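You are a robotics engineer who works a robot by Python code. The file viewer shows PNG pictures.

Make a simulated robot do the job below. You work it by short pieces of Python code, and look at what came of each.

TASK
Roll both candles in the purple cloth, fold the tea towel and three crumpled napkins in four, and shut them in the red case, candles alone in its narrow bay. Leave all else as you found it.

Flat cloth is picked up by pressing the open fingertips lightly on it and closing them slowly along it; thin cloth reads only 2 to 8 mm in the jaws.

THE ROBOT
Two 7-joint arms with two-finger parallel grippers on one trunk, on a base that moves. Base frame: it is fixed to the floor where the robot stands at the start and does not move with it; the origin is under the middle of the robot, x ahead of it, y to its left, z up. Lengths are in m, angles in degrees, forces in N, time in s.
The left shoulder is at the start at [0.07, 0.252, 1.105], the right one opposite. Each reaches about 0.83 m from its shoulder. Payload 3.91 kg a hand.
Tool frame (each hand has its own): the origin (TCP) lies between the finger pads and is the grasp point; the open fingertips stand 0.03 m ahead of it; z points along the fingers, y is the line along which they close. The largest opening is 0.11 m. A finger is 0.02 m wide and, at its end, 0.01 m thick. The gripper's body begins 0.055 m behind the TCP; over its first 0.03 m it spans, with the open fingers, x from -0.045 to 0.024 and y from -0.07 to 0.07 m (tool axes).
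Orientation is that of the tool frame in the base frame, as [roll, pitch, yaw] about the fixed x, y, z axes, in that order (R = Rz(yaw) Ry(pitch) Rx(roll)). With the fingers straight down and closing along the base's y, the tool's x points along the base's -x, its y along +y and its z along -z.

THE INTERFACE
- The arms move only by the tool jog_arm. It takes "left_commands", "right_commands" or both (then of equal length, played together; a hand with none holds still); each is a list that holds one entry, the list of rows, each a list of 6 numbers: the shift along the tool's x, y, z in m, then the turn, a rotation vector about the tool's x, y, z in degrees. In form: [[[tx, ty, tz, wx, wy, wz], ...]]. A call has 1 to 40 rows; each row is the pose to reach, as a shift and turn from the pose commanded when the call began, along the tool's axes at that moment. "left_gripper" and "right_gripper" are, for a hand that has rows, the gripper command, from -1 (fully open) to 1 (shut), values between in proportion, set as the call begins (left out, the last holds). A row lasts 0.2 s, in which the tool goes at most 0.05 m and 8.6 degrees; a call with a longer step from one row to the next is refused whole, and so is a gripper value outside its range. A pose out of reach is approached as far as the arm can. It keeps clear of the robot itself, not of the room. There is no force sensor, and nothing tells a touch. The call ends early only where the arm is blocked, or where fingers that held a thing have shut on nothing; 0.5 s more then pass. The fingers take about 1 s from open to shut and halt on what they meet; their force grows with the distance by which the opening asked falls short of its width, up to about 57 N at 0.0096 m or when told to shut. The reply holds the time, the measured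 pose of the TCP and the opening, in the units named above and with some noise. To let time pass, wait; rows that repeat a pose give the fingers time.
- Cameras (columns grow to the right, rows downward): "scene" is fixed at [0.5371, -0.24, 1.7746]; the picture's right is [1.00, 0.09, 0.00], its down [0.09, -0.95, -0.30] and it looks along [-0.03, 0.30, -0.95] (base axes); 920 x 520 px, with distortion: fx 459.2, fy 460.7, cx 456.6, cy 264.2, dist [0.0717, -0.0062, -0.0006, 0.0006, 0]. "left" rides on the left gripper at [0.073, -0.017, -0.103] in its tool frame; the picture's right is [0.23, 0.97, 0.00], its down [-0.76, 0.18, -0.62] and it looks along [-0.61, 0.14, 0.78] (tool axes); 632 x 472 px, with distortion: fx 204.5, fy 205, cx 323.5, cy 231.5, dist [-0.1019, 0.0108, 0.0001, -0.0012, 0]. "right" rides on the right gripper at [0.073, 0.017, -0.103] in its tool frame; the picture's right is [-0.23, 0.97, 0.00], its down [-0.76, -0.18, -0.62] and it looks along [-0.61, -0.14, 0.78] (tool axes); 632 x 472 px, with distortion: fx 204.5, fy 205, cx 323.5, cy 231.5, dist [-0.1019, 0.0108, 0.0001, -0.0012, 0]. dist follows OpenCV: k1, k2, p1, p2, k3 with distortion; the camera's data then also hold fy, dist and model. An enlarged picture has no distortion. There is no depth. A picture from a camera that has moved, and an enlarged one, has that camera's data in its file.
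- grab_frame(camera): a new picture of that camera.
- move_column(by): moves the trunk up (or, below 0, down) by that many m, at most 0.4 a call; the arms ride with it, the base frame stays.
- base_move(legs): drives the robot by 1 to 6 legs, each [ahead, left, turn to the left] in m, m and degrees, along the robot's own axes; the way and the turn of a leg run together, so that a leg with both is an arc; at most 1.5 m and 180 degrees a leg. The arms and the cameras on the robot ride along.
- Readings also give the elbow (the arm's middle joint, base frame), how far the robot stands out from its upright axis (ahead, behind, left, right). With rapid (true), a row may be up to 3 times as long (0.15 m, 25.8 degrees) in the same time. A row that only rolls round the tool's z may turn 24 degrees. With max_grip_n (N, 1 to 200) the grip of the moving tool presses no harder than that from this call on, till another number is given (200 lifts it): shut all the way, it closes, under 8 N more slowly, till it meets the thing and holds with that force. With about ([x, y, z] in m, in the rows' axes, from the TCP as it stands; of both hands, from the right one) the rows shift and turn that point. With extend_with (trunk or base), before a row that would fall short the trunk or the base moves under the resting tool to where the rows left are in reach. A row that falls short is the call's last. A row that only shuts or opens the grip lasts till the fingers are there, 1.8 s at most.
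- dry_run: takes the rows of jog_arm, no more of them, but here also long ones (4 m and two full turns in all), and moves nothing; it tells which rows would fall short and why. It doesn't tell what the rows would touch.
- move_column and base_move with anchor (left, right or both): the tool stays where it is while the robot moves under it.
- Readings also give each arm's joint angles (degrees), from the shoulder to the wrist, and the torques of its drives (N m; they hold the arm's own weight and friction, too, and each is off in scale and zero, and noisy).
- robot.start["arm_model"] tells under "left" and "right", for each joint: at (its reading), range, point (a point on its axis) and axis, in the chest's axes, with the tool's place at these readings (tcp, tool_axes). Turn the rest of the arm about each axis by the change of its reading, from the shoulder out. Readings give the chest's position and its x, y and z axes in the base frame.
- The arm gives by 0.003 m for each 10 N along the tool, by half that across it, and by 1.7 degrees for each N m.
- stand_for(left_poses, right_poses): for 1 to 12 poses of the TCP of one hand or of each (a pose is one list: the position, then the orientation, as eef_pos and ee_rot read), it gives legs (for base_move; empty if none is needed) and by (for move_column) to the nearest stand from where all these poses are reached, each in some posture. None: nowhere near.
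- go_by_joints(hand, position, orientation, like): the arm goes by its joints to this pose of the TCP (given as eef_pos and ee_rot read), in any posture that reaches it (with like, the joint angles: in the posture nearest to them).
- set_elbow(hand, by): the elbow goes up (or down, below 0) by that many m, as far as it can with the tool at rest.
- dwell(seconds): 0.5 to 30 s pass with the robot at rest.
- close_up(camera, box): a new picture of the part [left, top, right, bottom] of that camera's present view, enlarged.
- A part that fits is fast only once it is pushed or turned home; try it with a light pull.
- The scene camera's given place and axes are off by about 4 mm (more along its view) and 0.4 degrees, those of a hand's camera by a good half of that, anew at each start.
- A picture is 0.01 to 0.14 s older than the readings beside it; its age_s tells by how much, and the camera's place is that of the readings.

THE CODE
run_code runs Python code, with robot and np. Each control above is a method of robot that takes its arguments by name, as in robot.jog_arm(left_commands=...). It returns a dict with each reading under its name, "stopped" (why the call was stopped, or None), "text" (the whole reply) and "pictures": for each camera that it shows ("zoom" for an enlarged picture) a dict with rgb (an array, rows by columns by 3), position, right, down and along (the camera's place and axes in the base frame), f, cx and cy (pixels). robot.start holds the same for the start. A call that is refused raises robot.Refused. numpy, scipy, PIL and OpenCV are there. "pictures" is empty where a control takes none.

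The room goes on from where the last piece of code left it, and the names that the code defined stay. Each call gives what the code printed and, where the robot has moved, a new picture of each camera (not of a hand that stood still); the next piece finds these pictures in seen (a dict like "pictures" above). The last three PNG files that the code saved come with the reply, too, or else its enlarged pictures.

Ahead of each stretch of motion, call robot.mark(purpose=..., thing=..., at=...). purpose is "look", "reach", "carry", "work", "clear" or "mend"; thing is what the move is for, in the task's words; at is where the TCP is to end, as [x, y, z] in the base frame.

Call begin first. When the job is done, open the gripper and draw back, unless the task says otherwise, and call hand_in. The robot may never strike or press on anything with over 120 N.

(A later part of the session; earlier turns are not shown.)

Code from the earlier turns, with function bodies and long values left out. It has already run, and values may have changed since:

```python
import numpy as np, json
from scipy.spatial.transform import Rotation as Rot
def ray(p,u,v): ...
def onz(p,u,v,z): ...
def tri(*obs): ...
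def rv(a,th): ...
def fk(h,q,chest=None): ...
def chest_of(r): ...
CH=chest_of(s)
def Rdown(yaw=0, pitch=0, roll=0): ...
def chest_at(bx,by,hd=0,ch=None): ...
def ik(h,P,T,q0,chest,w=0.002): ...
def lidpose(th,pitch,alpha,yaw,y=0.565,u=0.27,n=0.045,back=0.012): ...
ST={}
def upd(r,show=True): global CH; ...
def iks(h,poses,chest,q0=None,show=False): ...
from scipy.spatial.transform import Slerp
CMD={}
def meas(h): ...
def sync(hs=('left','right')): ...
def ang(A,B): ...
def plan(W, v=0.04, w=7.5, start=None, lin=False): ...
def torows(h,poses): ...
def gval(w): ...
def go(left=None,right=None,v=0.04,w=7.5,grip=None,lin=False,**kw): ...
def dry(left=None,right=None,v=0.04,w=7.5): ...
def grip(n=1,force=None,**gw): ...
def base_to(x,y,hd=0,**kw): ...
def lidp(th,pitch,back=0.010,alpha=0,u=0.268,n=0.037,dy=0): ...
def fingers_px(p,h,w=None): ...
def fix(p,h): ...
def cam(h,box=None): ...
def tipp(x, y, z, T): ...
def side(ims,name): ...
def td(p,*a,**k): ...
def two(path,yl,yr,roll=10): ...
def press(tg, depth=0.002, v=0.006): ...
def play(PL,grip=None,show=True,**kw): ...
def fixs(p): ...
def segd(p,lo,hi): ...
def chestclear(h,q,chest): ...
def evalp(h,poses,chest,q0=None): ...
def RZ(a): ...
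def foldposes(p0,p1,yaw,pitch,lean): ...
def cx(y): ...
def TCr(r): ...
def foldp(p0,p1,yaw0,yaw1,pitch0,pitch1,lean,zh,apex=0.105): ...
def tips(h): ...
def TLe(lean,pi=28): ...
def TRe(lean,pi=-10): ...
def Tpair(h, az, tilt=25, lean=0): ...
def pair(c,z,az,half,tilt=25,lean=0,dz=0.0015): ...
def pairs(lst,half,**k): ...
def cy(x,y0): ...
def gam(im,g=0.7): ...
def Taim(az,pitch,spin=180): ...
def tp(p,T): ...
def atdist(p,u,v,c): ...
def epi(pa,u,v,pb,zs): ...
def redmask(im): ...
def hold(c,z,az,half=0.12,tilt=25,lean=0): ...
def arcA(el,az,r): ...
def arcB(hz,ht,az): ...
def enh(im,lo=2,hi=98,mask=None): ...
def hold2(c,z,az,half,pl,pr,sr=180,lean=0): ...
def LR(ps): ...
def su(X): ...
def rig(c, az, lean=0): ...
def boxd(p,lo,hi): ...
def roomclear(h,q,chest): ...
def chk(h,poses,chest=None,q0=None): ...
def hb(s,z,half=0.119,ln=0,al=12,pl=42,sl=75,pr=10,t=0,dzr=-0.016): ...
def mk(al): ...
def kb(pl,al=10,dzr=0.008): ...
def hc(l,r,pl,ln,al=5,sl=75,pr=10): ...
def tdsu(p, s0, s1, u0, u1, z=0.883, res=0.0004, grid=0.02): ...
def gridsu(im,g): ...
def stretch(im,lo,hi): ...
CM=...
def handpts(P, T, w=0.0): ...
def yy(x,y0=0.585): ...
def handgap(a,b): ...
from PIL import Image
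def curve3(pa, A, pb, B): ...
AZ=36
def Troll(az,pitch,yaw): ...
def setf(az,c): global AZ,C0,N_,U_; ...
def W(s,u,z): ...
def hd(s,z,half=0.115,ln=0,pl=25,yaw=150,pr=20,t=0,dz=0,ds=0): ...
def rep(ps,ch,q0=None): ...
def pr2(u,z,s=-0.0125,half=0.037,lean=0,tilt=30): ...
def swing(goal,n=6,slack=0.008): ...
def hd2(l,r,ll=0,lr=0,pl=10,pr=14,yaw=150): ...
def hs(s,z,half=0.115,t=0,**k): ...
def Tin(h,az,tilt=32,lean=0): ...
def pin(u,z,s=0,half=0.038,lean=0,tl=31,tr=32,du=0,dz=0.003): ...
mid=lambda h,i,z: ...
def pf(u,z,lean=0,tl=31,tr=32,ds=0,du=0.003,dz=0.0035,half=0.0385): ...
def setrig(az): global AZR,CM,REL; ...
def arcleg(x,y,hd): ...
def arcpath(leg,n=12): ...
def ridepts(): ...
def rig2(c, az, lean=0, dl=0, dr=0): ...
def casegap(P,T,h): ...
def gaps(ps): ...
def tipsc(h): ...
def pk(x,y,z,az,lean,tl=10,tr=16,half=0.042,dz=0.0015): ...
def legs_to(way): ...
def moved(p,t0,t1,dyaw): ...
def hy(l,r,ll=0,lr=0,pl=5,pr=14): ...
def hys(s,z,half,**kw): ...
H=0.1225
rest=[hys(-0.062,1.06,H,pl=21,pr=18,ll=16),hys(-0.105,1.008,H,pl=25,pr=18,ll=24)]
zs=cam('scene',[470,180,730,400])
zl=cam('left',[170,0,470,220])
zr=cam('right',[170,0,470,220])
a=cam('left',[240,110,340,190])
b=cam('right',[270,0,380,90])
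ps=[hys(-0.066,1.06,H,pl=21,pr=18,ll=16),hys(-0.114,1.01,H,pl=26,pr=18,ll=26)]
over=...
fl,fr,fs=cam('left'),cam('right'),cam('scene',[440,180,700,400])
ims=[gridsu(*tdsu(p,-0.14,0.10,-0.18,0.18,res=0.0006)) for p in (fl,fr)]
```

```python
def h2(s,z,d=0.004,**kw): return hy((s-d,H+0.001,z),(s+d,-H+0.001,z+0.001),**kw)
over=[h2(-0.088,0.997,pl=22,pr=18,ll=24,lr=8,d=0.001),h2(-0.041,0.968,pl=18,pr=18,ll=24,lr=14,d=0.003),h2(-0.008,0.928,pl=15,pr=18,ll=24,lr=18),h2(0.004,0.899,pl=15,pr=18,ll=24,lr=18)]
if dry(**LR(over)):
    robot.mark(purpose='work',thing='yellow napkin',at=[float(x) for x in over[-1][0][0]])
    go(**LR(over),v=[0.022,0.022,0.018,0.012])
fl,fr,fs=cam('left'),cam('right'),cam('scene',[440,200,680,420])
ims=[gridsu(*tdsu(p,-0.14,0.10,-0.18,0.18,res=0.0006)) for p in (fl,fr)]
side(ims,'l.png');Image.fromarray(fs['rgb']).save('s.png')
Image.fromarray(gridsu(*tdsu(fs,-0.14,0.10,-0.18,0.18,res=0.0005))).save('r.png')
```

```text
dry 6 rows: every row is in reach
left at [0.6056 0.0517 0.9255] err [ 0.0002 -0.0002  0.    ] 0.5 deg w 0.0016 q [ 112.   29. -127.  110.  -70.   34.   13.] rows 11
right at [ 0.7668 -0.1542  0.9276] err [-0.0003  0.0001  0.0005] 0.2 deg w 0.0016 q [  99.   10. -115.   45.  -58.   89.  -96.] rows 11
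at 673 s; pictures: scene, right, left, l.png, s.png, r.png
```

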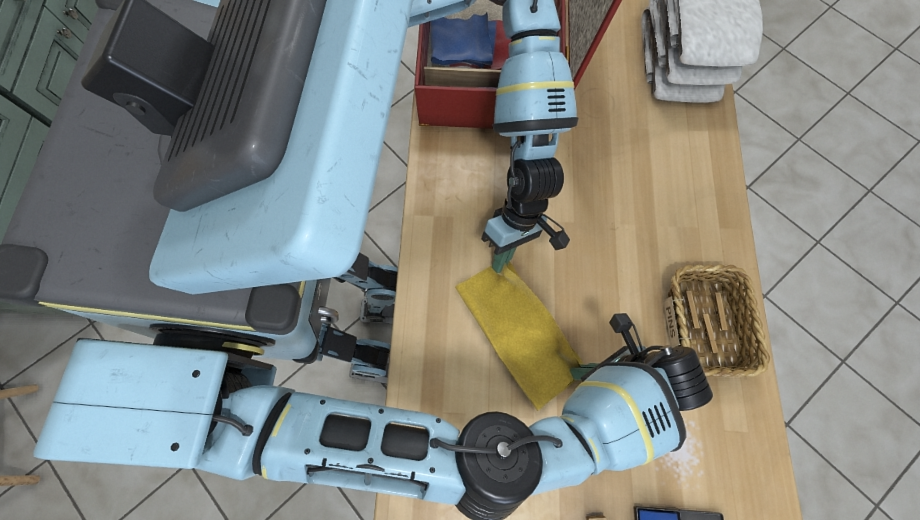

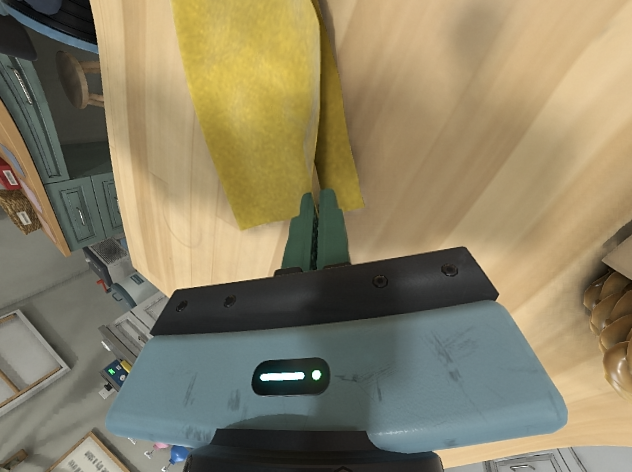

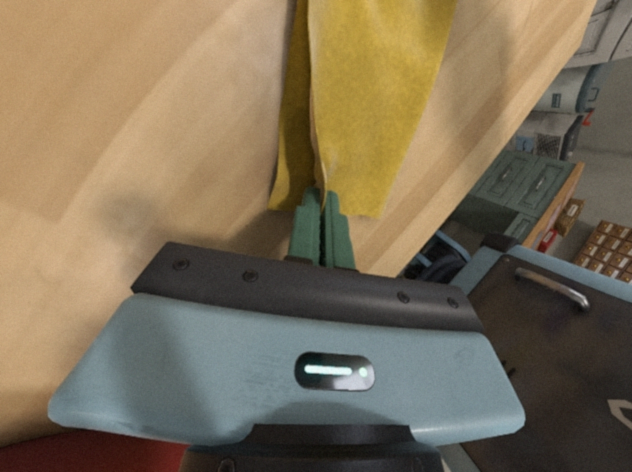

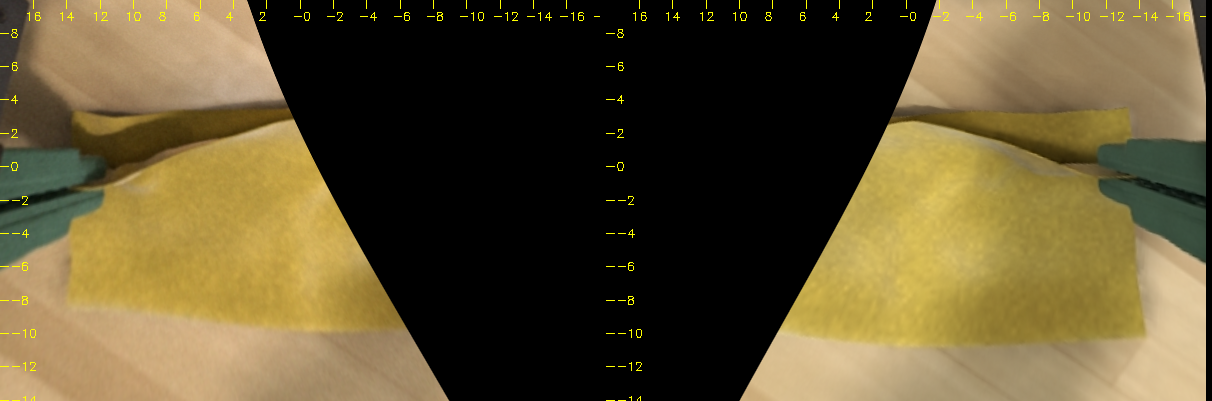

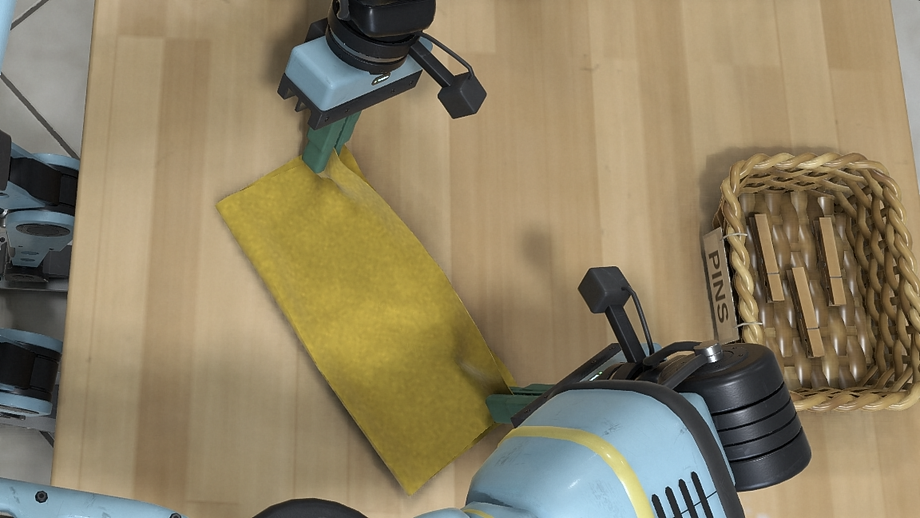

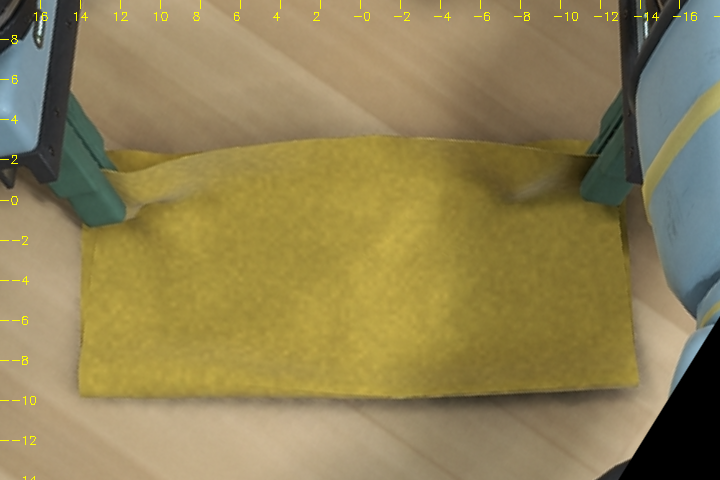

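```python
out=[h2(0.018,0.900,pl=15,pr=18,ll=24,lr=18),h2(0.040,0.910,pl=15,pr=18,ll=24,lr=18),h2(0.055,0.95,pl=14,pr=18,ll=18,lr=14),h2(0.055,1.02,pl=12,pr=18,ll=8,lr=6)]
if dry(**LR(out)):
    robot.mark(purpose='clear',thing='yellow napkin',at=[float(x) for x in out[-1][0][0]])
    grip(2,left=0.016,right=0.016)
    go(**LR(out),v=[0.01,0.015,0.03,0.045])
fl,fr,fs=cam('left'),cam('right'),cam('scene',[440,200,680,420])
ims=[gridsu(*tdsu(p,-0.14,0.10,-0.18,0.18,res=0.0006)) for p in (fl,fr)]
side(ims,'l.png');Image.fromarray(fs['rgb']).save('s.png')
Image.fromarray(gridsu(*tdsu(fs,-0.14,0.10,-0.18,0.18,res=0.0005))).save('r.png')
```

```text
dry 5 rows: every row is in reach
left at [0.6058 0.051  0.9251] err [ 0.0004 -0.0009 -0.0004] 0.2 deg w 0.0157 q [ 112.   29. -127.  110.  -70.   34.   13.] rows 2
right at [ 0.7668 -0.1542  0.9275] err [-0.0003  0.0001  0.0004] 0.2 deg w 0.0157 q [  99.   10. -115.   45.  -58.   89.  -95.] rows 2
left at [0.6406 0.0764 1.0489] err [-0.0003 -0.0004 -0.0002] 0.1 deg w 0.0157 q [ 133.   29. -125.  114.  -69.   49.   19.] rows 7
right at [ 0.8029 -0.1276  1.0488] err [-0.0003 -0.0005 -0.0006] 0.2 deg w 0.0157 q [ 111.   12. -110.   49.  -55.   88.  -94.] rows 7
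at 677 s; pictures: scene, right, left, l.png, s.png, r.png
```

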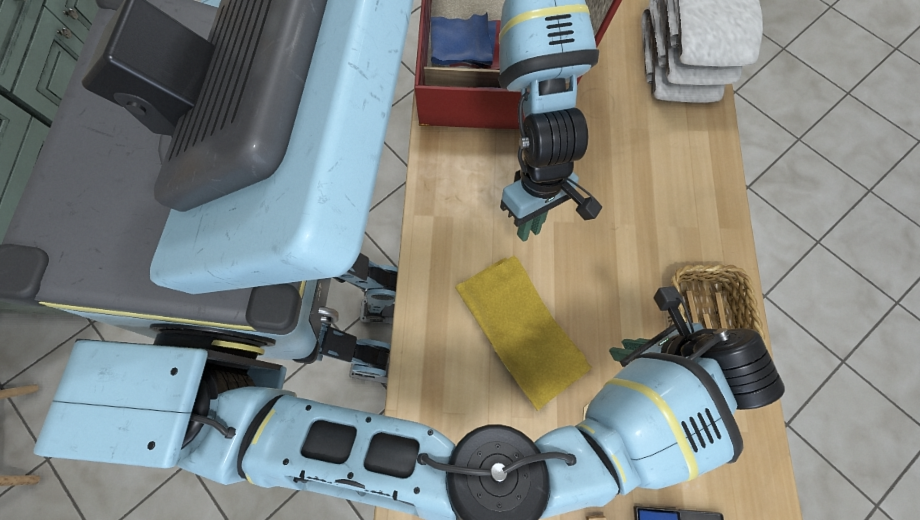

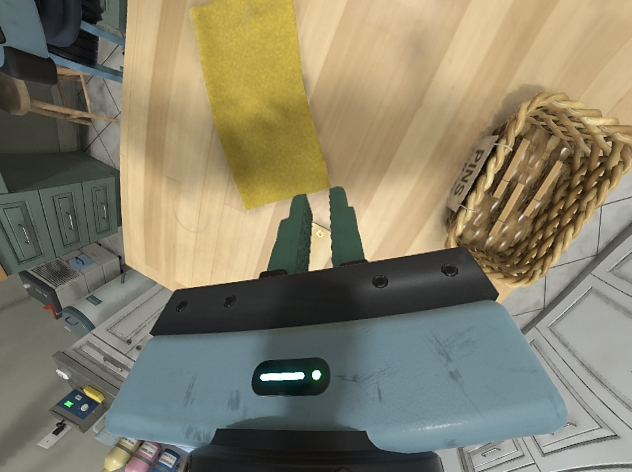

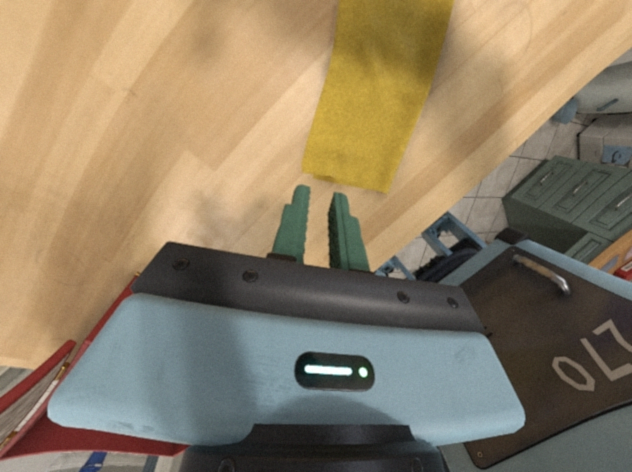

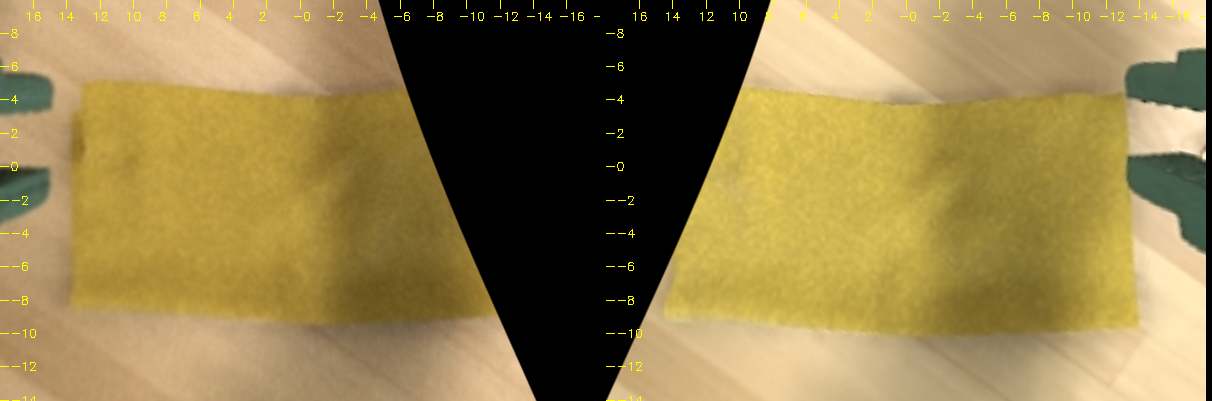

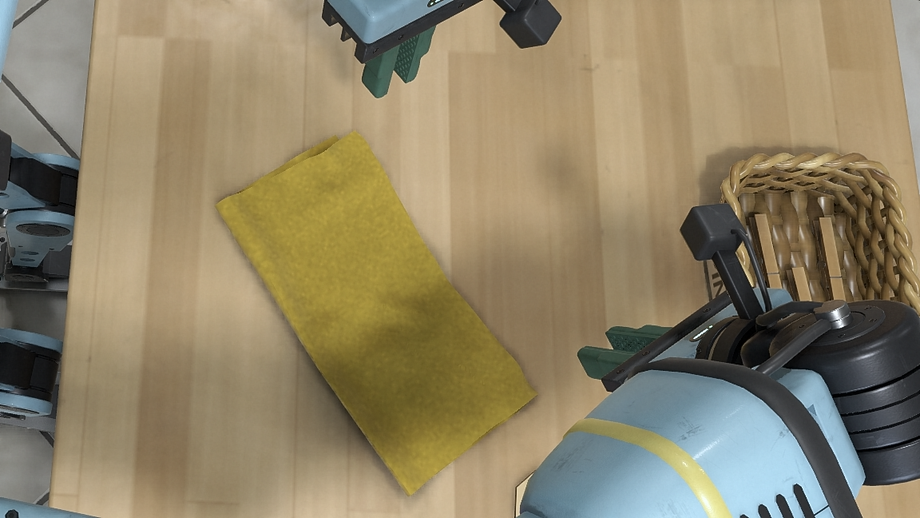

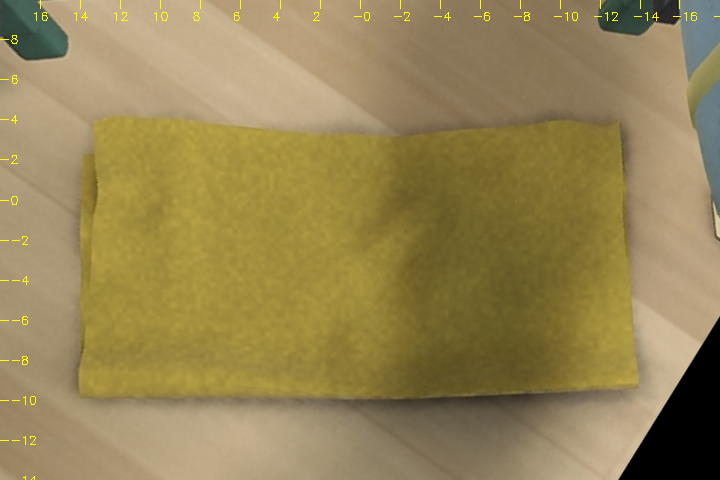

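```python
def pinY(z,sl=0.007,sr=-0.078,u=0.001,t=18):
    return tipp(*W(sl,u,0)[:2],z,Tin('left',AZ-90,t)),tipp(*W(sr,u,0)[:2],z+0.003,Tin('right',AZ-90,t))
for h,i in(('left',0),('right',1)):
    print(h,ang(CMD[h][1],pinY(0.95)[i][1]))
dry(**LR([pinY(0.96),pinY(0.88)]))
for h,i in(('left',0),('right',1)):
    PL=plan(LR([pinY(0.96),pinY(0.88)]))
    print(h,chk(h,PL[h]))
print(robot.start['arm_model']['left'] if False else [j['range'] for j in robot.start['arm_model']['left']['joints']] if 'joints' in robot.start['arm_model']['left'] else robot.start['arm_model']['left'].keys())
```

```text
left 92.08649003713964
right 97.3787380395638
dry 16 rows: every row is in reach
left ({'table': 0.054}, array([ 112.,   -4., -134.,   70.,  -39.,   53.,   85.]), array([0.59, 0.2 , 1.26]))
right ({'table': 0.057}, array([ 108.,   32., -123.,  124., -124.,   54., -113.]), array([ 0.55, -0.42,  1.24]))
dict_keys(['at', 'range', 'point', 'axis', 'slides', 'tcp', 'tool_axes'])
at 677 s; pictures: scene
```

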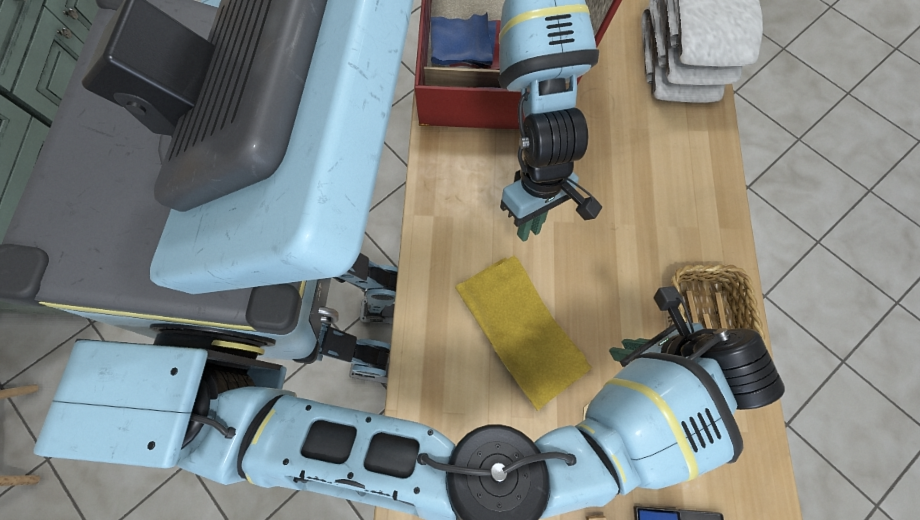

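```python
print(robot.start['arm_model']['left']['range'],robot.start['arm_model']['right']['range'])
ps=[pinY(0.96),pinY(0.88)]
PL=plan(LR(ps));print([float(handgap(a,b)) for a,b in zip(PL['left'],PL['right'])])
keep=dict(CMD);CMD['left'],CMD['right']=pinY(0.88);setrig(AZ-90);CMD.update(keep)
c0=CM.copy();print(c0)
lift=[rig(c0+[0,0,0.06],AZ-90),rig(c0+[0,0.01,0.17],AZ-90+4),rig((0.644,0.026,1.14),-22.5)]
PL=plan(LR(ps+lift));allp=list(zip(PL['left'],PL['right']))
print(rep(allp,CH))
print(chk('left',PL['left']),chk('right',PL['right']))
dry(**LR(ps+lift))
```

```text
[[-66.0, 170.0], [-23.0, 147.0], [-147.0, 147.0], [2.0, 144.0], [-164.0, 164.0], [-115.0, 115.0], [-172.0, 172.0]] [[-66.0, 170.0], [-23.0, 147.0], [-147.0, 147.0], [2.0, 144.0], [-164.0, 164.0], [-115.0, 115.0], [-172.0, 172.0]]
[0.137, 0.114, 0.086, 0.05, 0.024, 0.021, 0.009, 0.036, 0.007, 0.031, 0.055, 0.05, 0.05, 0.052, 0.052, 0.052]
[ 0.646  -0.0806  0.8846]
[('l', 0.0, 0.044, 70.0, 111.0, -3.0, 62.0, [151, 21, -135, 100, -29, 58, 111]), ('r', 0.0, 0.096, 62.0, 129.0, 17.0, 83.0, [129, 25, -98, 112, -73, 68, -163])]
({'table': 0.064}, array([ 151.,   21., -135.,  100.,  -29.,   58.,  111.]), array([0.49, 0.34, 1.45])) ({'table': 0.067}, array([ 129.,   25.,  -98.,  112.,  -73.,   68., -163.]), array([ 0.54, -0.38,  1.37]))
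dry 24 rows: every row is in reach
at 677 s; pictures: scene
```

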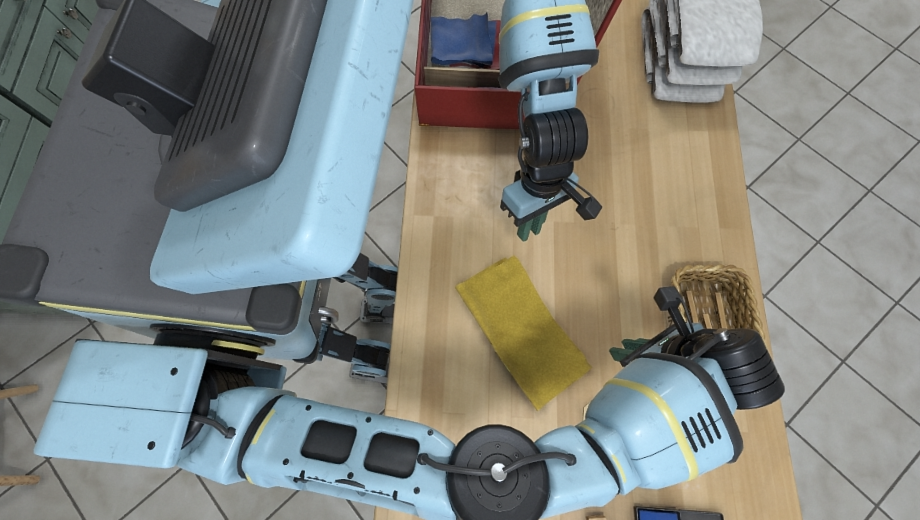

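```python
def mixT(a,b,t): return Slerp([0,1],Rot.from_matrix([a,b]))(t).as_matrix()
g=pinY(0.935)
m=(tp(W(0.050,0.085,0.995),mixT(CMD['left'][1],g[0][1],0.6)),tp(W(-0.085,-0.085,0.995),mixT(CMD['right'][1],g[1][1],0.6)))
ps=[m,g]
PL=plan(LR(ps));print([float(handgap(a,b)) for a,b in zip(PL['left'],PL['right'])])
print(rep(list(zip(PL['left'],PL['right'])),CH),chk('left',PL['left']),chk('right',PL['right']))
dry(**LR(ps+[pinY(0.88)]))
```

```text
[0.169, 0.172, 0.164, 0.145, 0.123, 0.112, 0.114, 0.108, 0.094, 0.059, 0.045, 0.073, 0.064, 0.052]
[('l', 0.0, 0.044, 73.0, 112.0, -1.0, 56.0, [119, -2, -131, 74, -38, 56, 86]), ('r', 0.0, 0.101, 62.0, 128.0, 19.0, 84.0, [113, 35, -118, 128, -115, 58, -117])] ({}, array([ 119.,   -2., -131.,   74.,  -38.,   56.,   86.]), array([0.58, 0.21, 1.3 ])) ({}, array([ 113.,   35., -118.,  128., -115.,   58., -117.]), array([ 0.54, -0.43,  1.27]))
dry 15 rows: every row is in reach
at 677 s; pictures: scene
```

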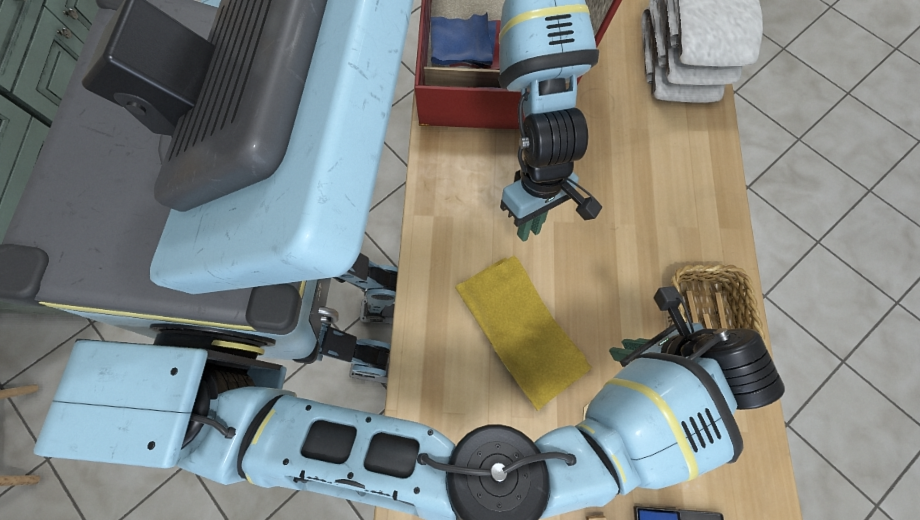

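```python
m=(tp(W(0.052,0.088,1.0),mixT(CMD['left'][1],g[0][1],0.62)),tp(W(-0.088,-0.088,1.0),mixT(CMD['right'][1],g[1][1],0.62)))
m2=(tp(W(0.025,0.022,0.962),g[0][1]),tp(W(-0.090,-0.02,0.964),g[1][1]))
ps=[m,m2,pinY(0.925)]
PL=plan(LR(ps));print([float(handgap(a,b)) for a,b in zip(PL['left'],PL['right'])])
if dry(**LR(ps)):
    robot.mark(purpose='reach',thing='yellow napkin',at=[float(x) for x in ps[-1][0][0]])
    go(**LR(ps),grip={'left':0.07,'right':0.07})
fl,fr,fs=cam('left'),cam('right'),cam('scene',[440,200,680,420])
ims=[gridsu(*tdsu(p,-0.14,0.10,-0.18,0.18,res=0.0006)) for p in (fl,fr)]
side(ims,'l.png')
```

```text
[0.171, 0.177, 0.17, 0.153, 0.131, 0.12, 0.121, 0.117, 0.104, 0.072, 0.06, 0.08, 0.1, 0.067, 0.052]
dry 15 rows: every row is in reach
left at [ 0.6869 -0.05    0.9569] err [-0.0005 -0.0006  0.0003] 0.2 deg w 0.0699 q [ 116.   -1. -130.   73.  -41.   57.   87.] rows 15
right at [ 0.6046 -0.1129  0.9588] err [-0.0001 -0.0012 -0.0008] 0.3 deg w 0.0699 q [ 112.   34. -119.  128. -117.   57. -116.] rows 15
at 680 s; pictures: scene, right, left, l.png
```

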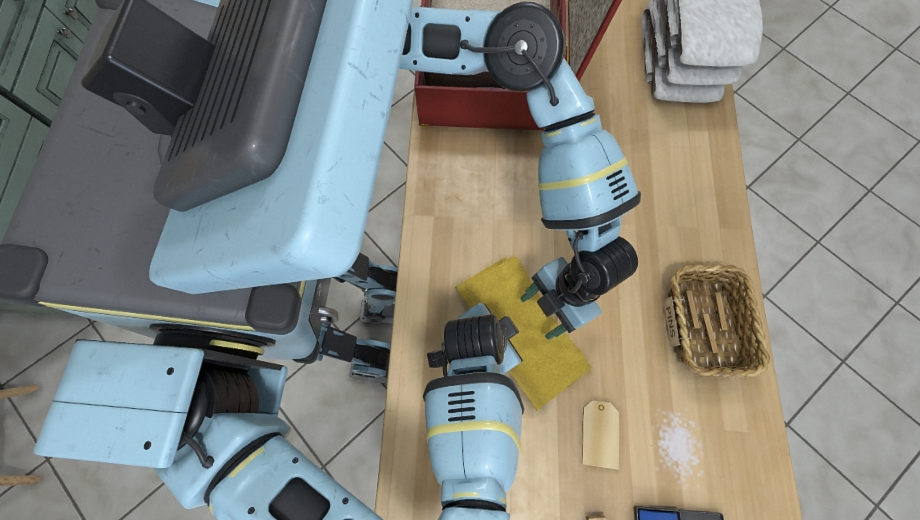

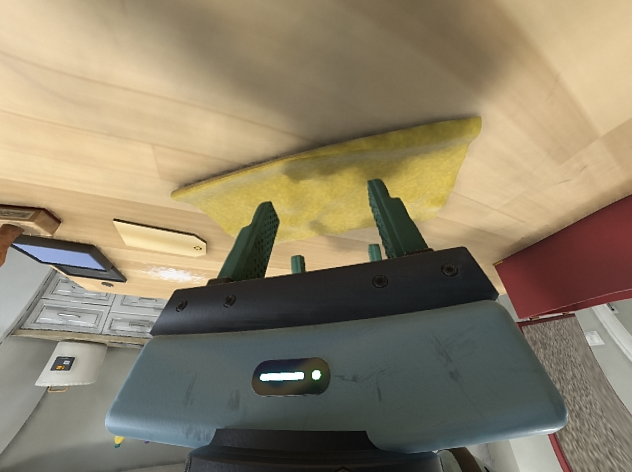

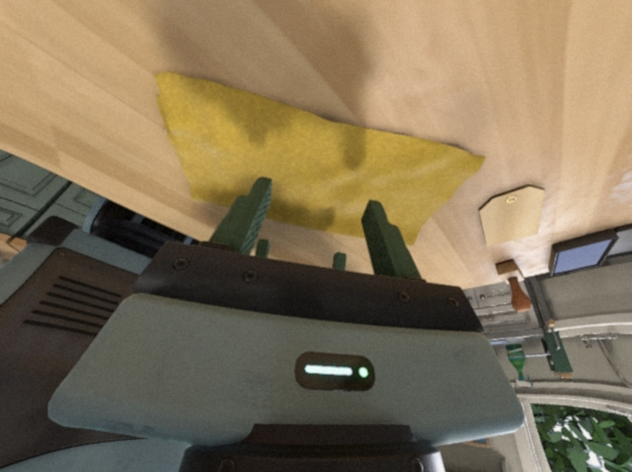

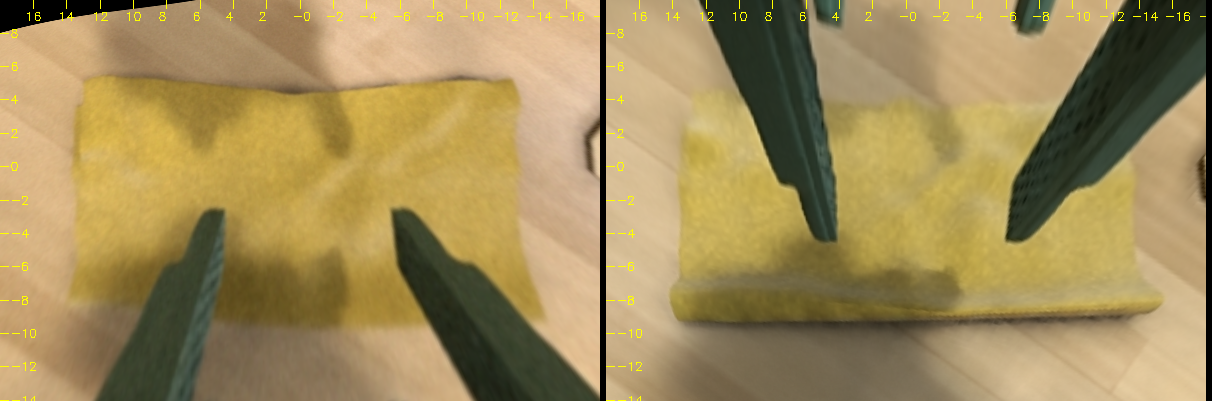

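```python
Tl,Tr=Tin('left',AZ-90,18),Tin('right',AZ-90,18)
a,b=W(0.011,0.0,0),W(-0.077,-0.001,0)
robot.mark(purpose='reach',thing='yellow napkin',at=[float(x) for x in tipp(a[0],a[1],0.878,Tl)[0]])
press({'left':(a[0],a[1],Tl),'right':(b[0],b[1],Tr)},depth=0.003)
fl,fr=cam('left',[150,60,500,300]),cam('right',[150,60,500,300])
Image.fromarray(fl['rgb']).save('l.png');Image.fromarray(fr['rgb']).save('r.png')
```

```text
give {'left': np.float64(0.0029), 'right': np.float64(0.0017)}
left tips [ 0.684  -0.0541  0.8835] low corner z 0.8804
right tips [ 0.6147 -0.1078  0.8853] low corner z 0.8822
at 681 s; pictures: scene, right, left, l.png, r.png
```

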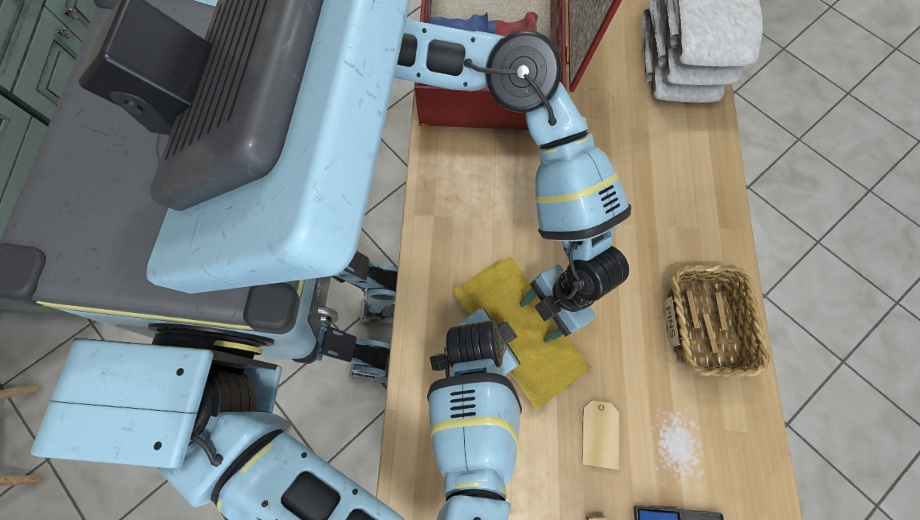

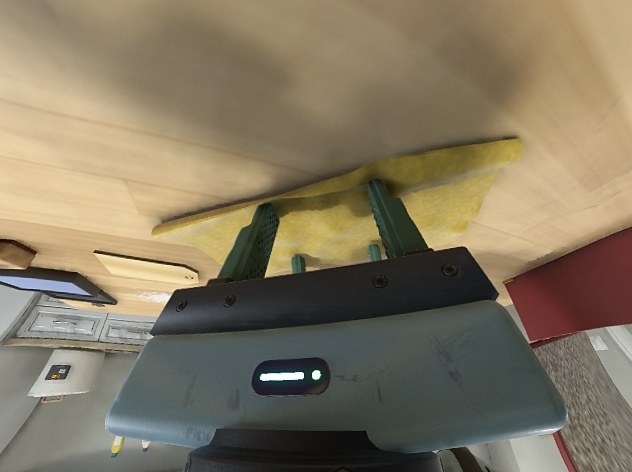

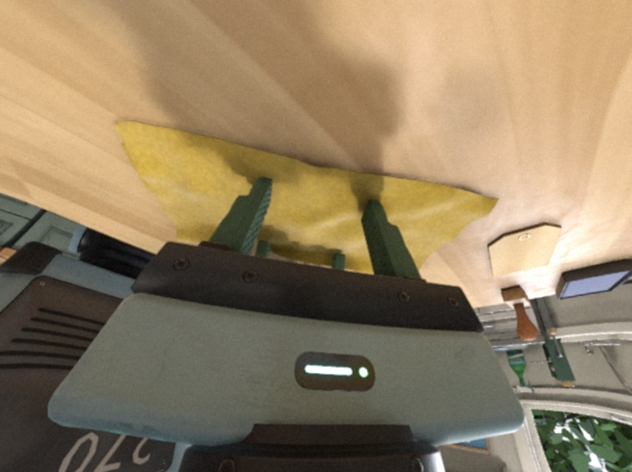

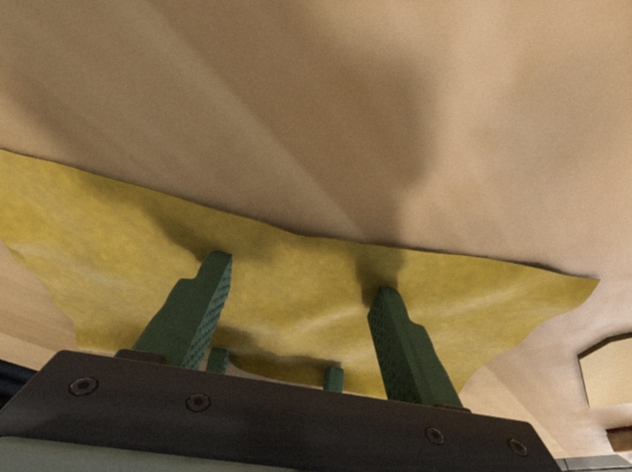

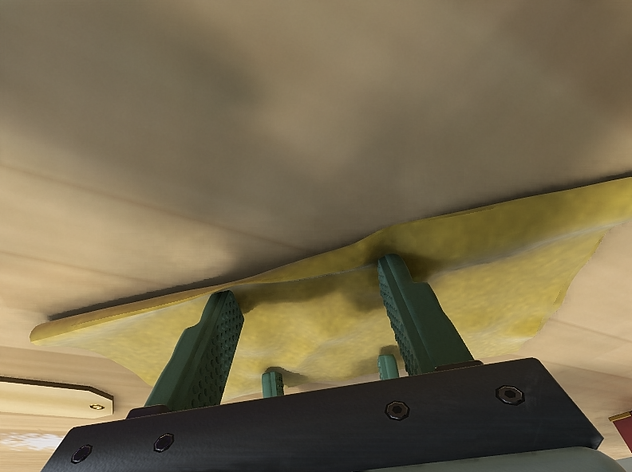

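```python
robot.mark(purpose='work',thing='yellow napkin',at=[float(x) for x in CMD['left'][0]])
grip(1,force=7,left=0,right=0)
if max(ST['left_width'],ST['right_width'])>0.015: grip(1,force=7,left=0,right=0)
grip(1,force=35,left=0,right=0)
fl,fr=cam('left',[150,60,500,300]),cam('right',[150,60,500,300])
Image.fromarray(fl['rgb']).save('l.png');Image.fromarray(fr['rgb']).save('r.png')
```

```text
left at [ 0.6916 -0.0487  0.912 ] err [ 0.0004 -0.0009  0.0029] 0.5 deg w 0.0084 q [ 109.   -1. -128.   69.  -46.   56.   87.] rows 1
right at [ 0.607  -0.1129  0.9138] err [ 0.0003 -0.0002  0.0017] 0.4 deg w 0.0038 q [ 106.   33. -121.  124. -124.   55. -114.] rows 1
left at [ 0.6914 -0.0489  0.912 ] err [ 0.0002 -0.0011  0.0029] 0.3 deg w 0.003 q [ 109.   -2. -128.   68.  -46.   56.   87.] rows 1
right at [ 0.6071 -0.113   0.9138] err [ 0.0004 -0.0003  0.0017] 0.5 deg w 0.0027 q [ 106.   33. -121.  124. -124.   55. -114.] rows 1
at 687 s; pictures: scene, right, left, l.png, r.png
```

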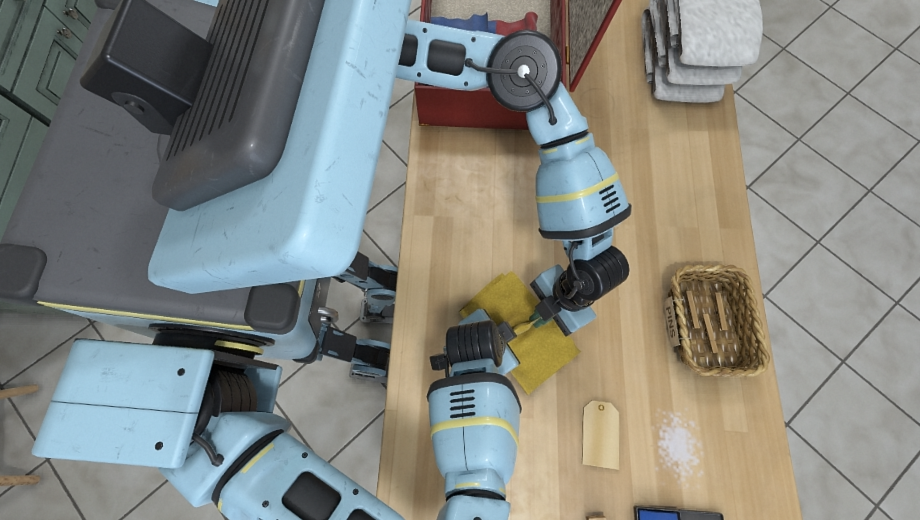

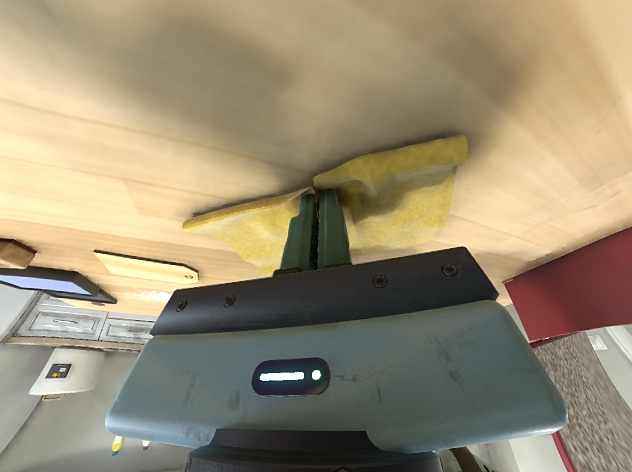

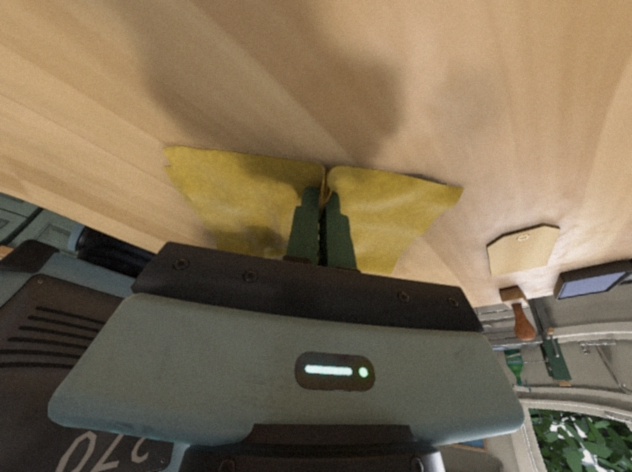

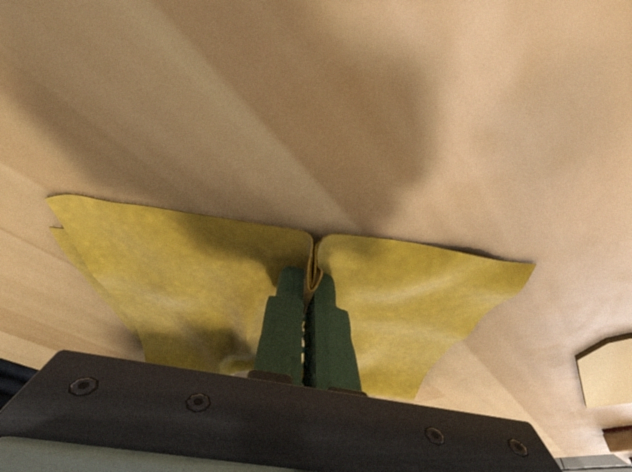

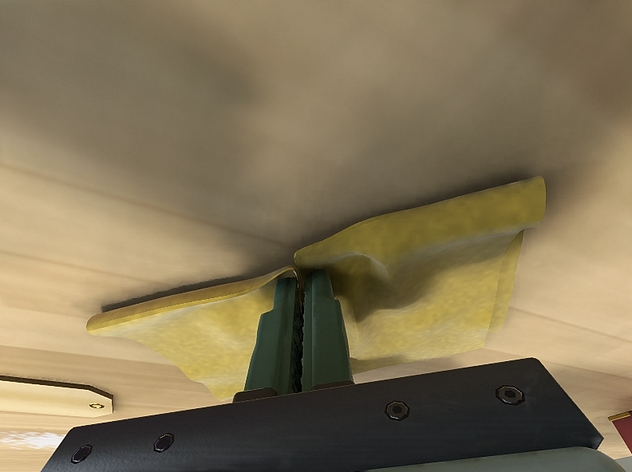

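```python
setrig(AZ-90);c0=CM.copy()
lift=[rig(c0+[0,0,0.05],AZ-90),rig(c0+[0,0.004,0.15],AZ-90),rig((0.645,-0.02,1.10),AZ-90+14),rig((0.644,0.026,1.14),-25)]
PL=plan(LR(lift));print(rep(list(zip(PL['left'],PL['right'])),CH))
if dry(**LR(lift)):
    robot.mark(purpose='work',thing='yellow napkin',at=[float(x) for x in lift[-1][0][0]])
    go(**LR(lift),v=[0.016,0.022,0.03,0.03],w=5)
fl,fr=cam('left',[170,40,470,260]),cam('right',[170,40,470,260])
Image.fromarray(fl['rgb']).save('l.png');Image.fromarray(fr['rgb']).save('r.png')
fs=cam('scene',[420,130,640,330]);Image.fromarray(fs['rgb']).save('s.png')
```

```text
[('l', 0.0, 0.052, 71.0, 98.0, 0.0, 66.0, [145, 25, -127, 99, -36, 63, 114]), ('r', 0.0, 0.112, 112.0, 129.0, 25.0, 69.0, [127, 25, -96, 112, -75, 69, -159])]
dry 9 rows: every row is in reach
left at [0.6655 0.0739 1.1667] err [-0.0006 -0.0006 -0.0003] 0.1 deg w 0.003 q [ 146.   25. -127.   99.  -36.   63.  114.] rows 15
right at [ 0.6222 -0.0233  1.1694] err [ 0.0003 -0.0008 -0.0006] 0.4 deg w 0.0027 q [ 130.   25.  -98.  113.  -73.   67. -159.] rows 15
at 693 s; pictures: scene, right, left, l.png, r.png, s.png
```

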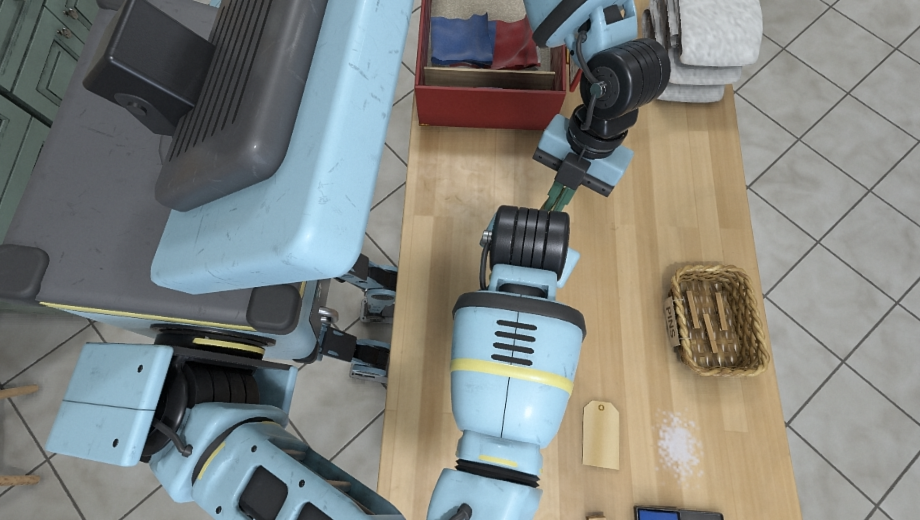

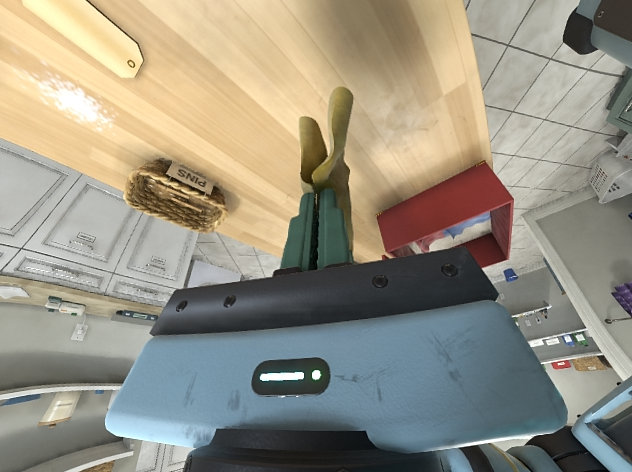

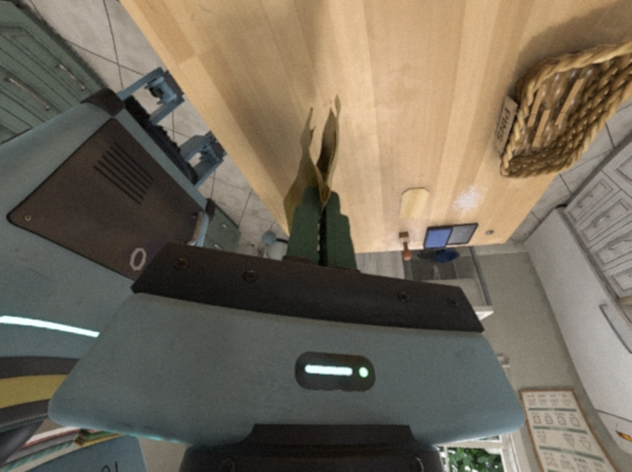

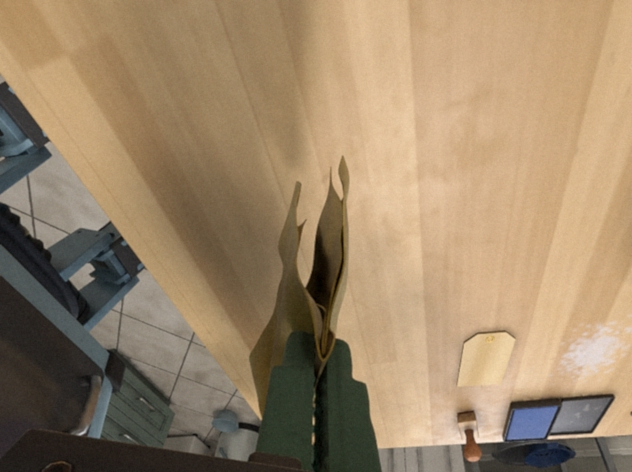

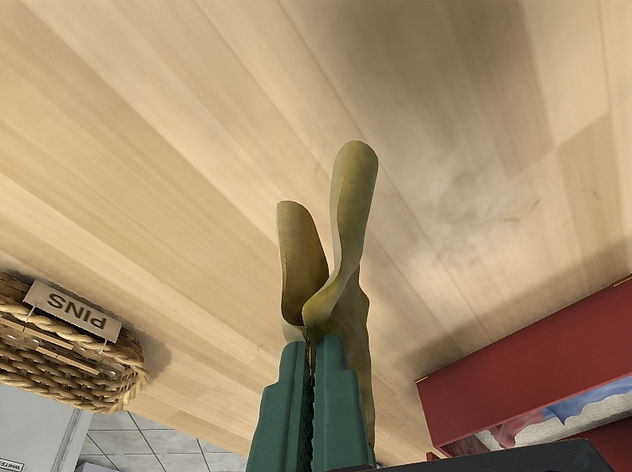

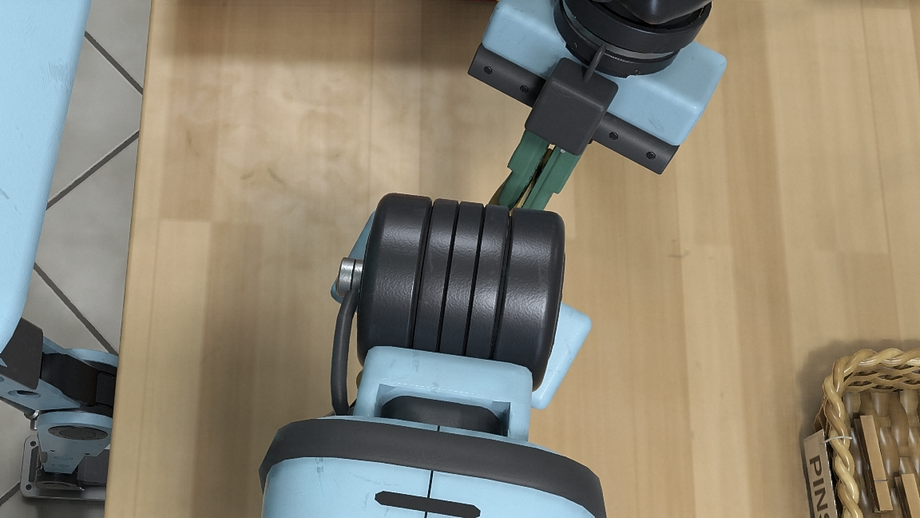

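```python
cm=(tips('left')+tips('right'))/2;fa=RZ(-25)@np.array([1.,0,0]);la=RZ(-25)@np.array([0,1.,0])
def onl(p,u,v,l):
    o,d=ray(p,u,v);t=(l-(o-cm)@la)/(d@la);X=o+t*d-cm;return np.array([X@fa,X@la,X[2]]).round(3)
def atlen(p,u,v,z):
    X=onz(p,u,v,cm[2]+z)-cm;return np.array([X@fa,X@la,X[2]]).round(3)
for nm,p,px in(('R near',fr,(357,142)),('R far',fr,(288,202)),('L near a',fl,(298,181)),('L near b',fl,(305,220)),('L far a',fl,(343,156)),('L far b',fl,(331,166))):
    print(nm,[atlen(p,*px,z) for z in(-0.09,-0.10,-0.11,-0.12)])
a=cam('left',[270,80,380,200]);b=cam('right',[270,70,390,200])
Image.fromarray(a['rgb']).save('l.png');Image.fromarray(b['rgb']).save('r.png')
c=cam('scene',[400,0,600,130]);Image.fromarray(c['rgb']).save('s.png')
```

```text
R near [array([-0.032, -0.081, -0.09 ]), array([-0.033, -0.077, -0.1  ]), array([-0.034, -0.073, -0.11 ]), array([-0.035, -0.07 , -0.12 ])]
R far [array([ 0.006, -0.064, -0.09 ]), array([ 0.007, -0.059, -0.1  ]), array([ 0.008, -0.054, -0.11 ]), array([ 0.01 , -0.049, -0.12 ])]
L near a [array([-0.022,  0.068, -0.09 ]), array([-0.022,  0.063, -0.1  ]), array([-0.022,  0.059, -0.11 ]), array([-0.023,  0.054, -0.12 ])]
L near b [array([-0.015,  0.05 , -0.09 ]), array([-0.015,  0.044, -0.1  ]), array([-0.015,  0.039, -0.11 ]), array([-0.015,  0.033, -0.12 ])]
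L far a [array([-0.003,  0.083, -0.09 ]), array([-0.003,  0.08 , -0.1  ]), array([-0.002,  0.076, -0.11 ]), array([-0.001,  0.072, -0.12 ])]
L far b [array([-0.008,  0.078, -0.09 ]), array([-0.007,  0.074, -0.1  ]), array([-0.007,  0.07 , -0.11 ]), array([-0.006,  0.066, -0.12 ])]
at 693 s; pictures: l.png, r.png, s.png
```

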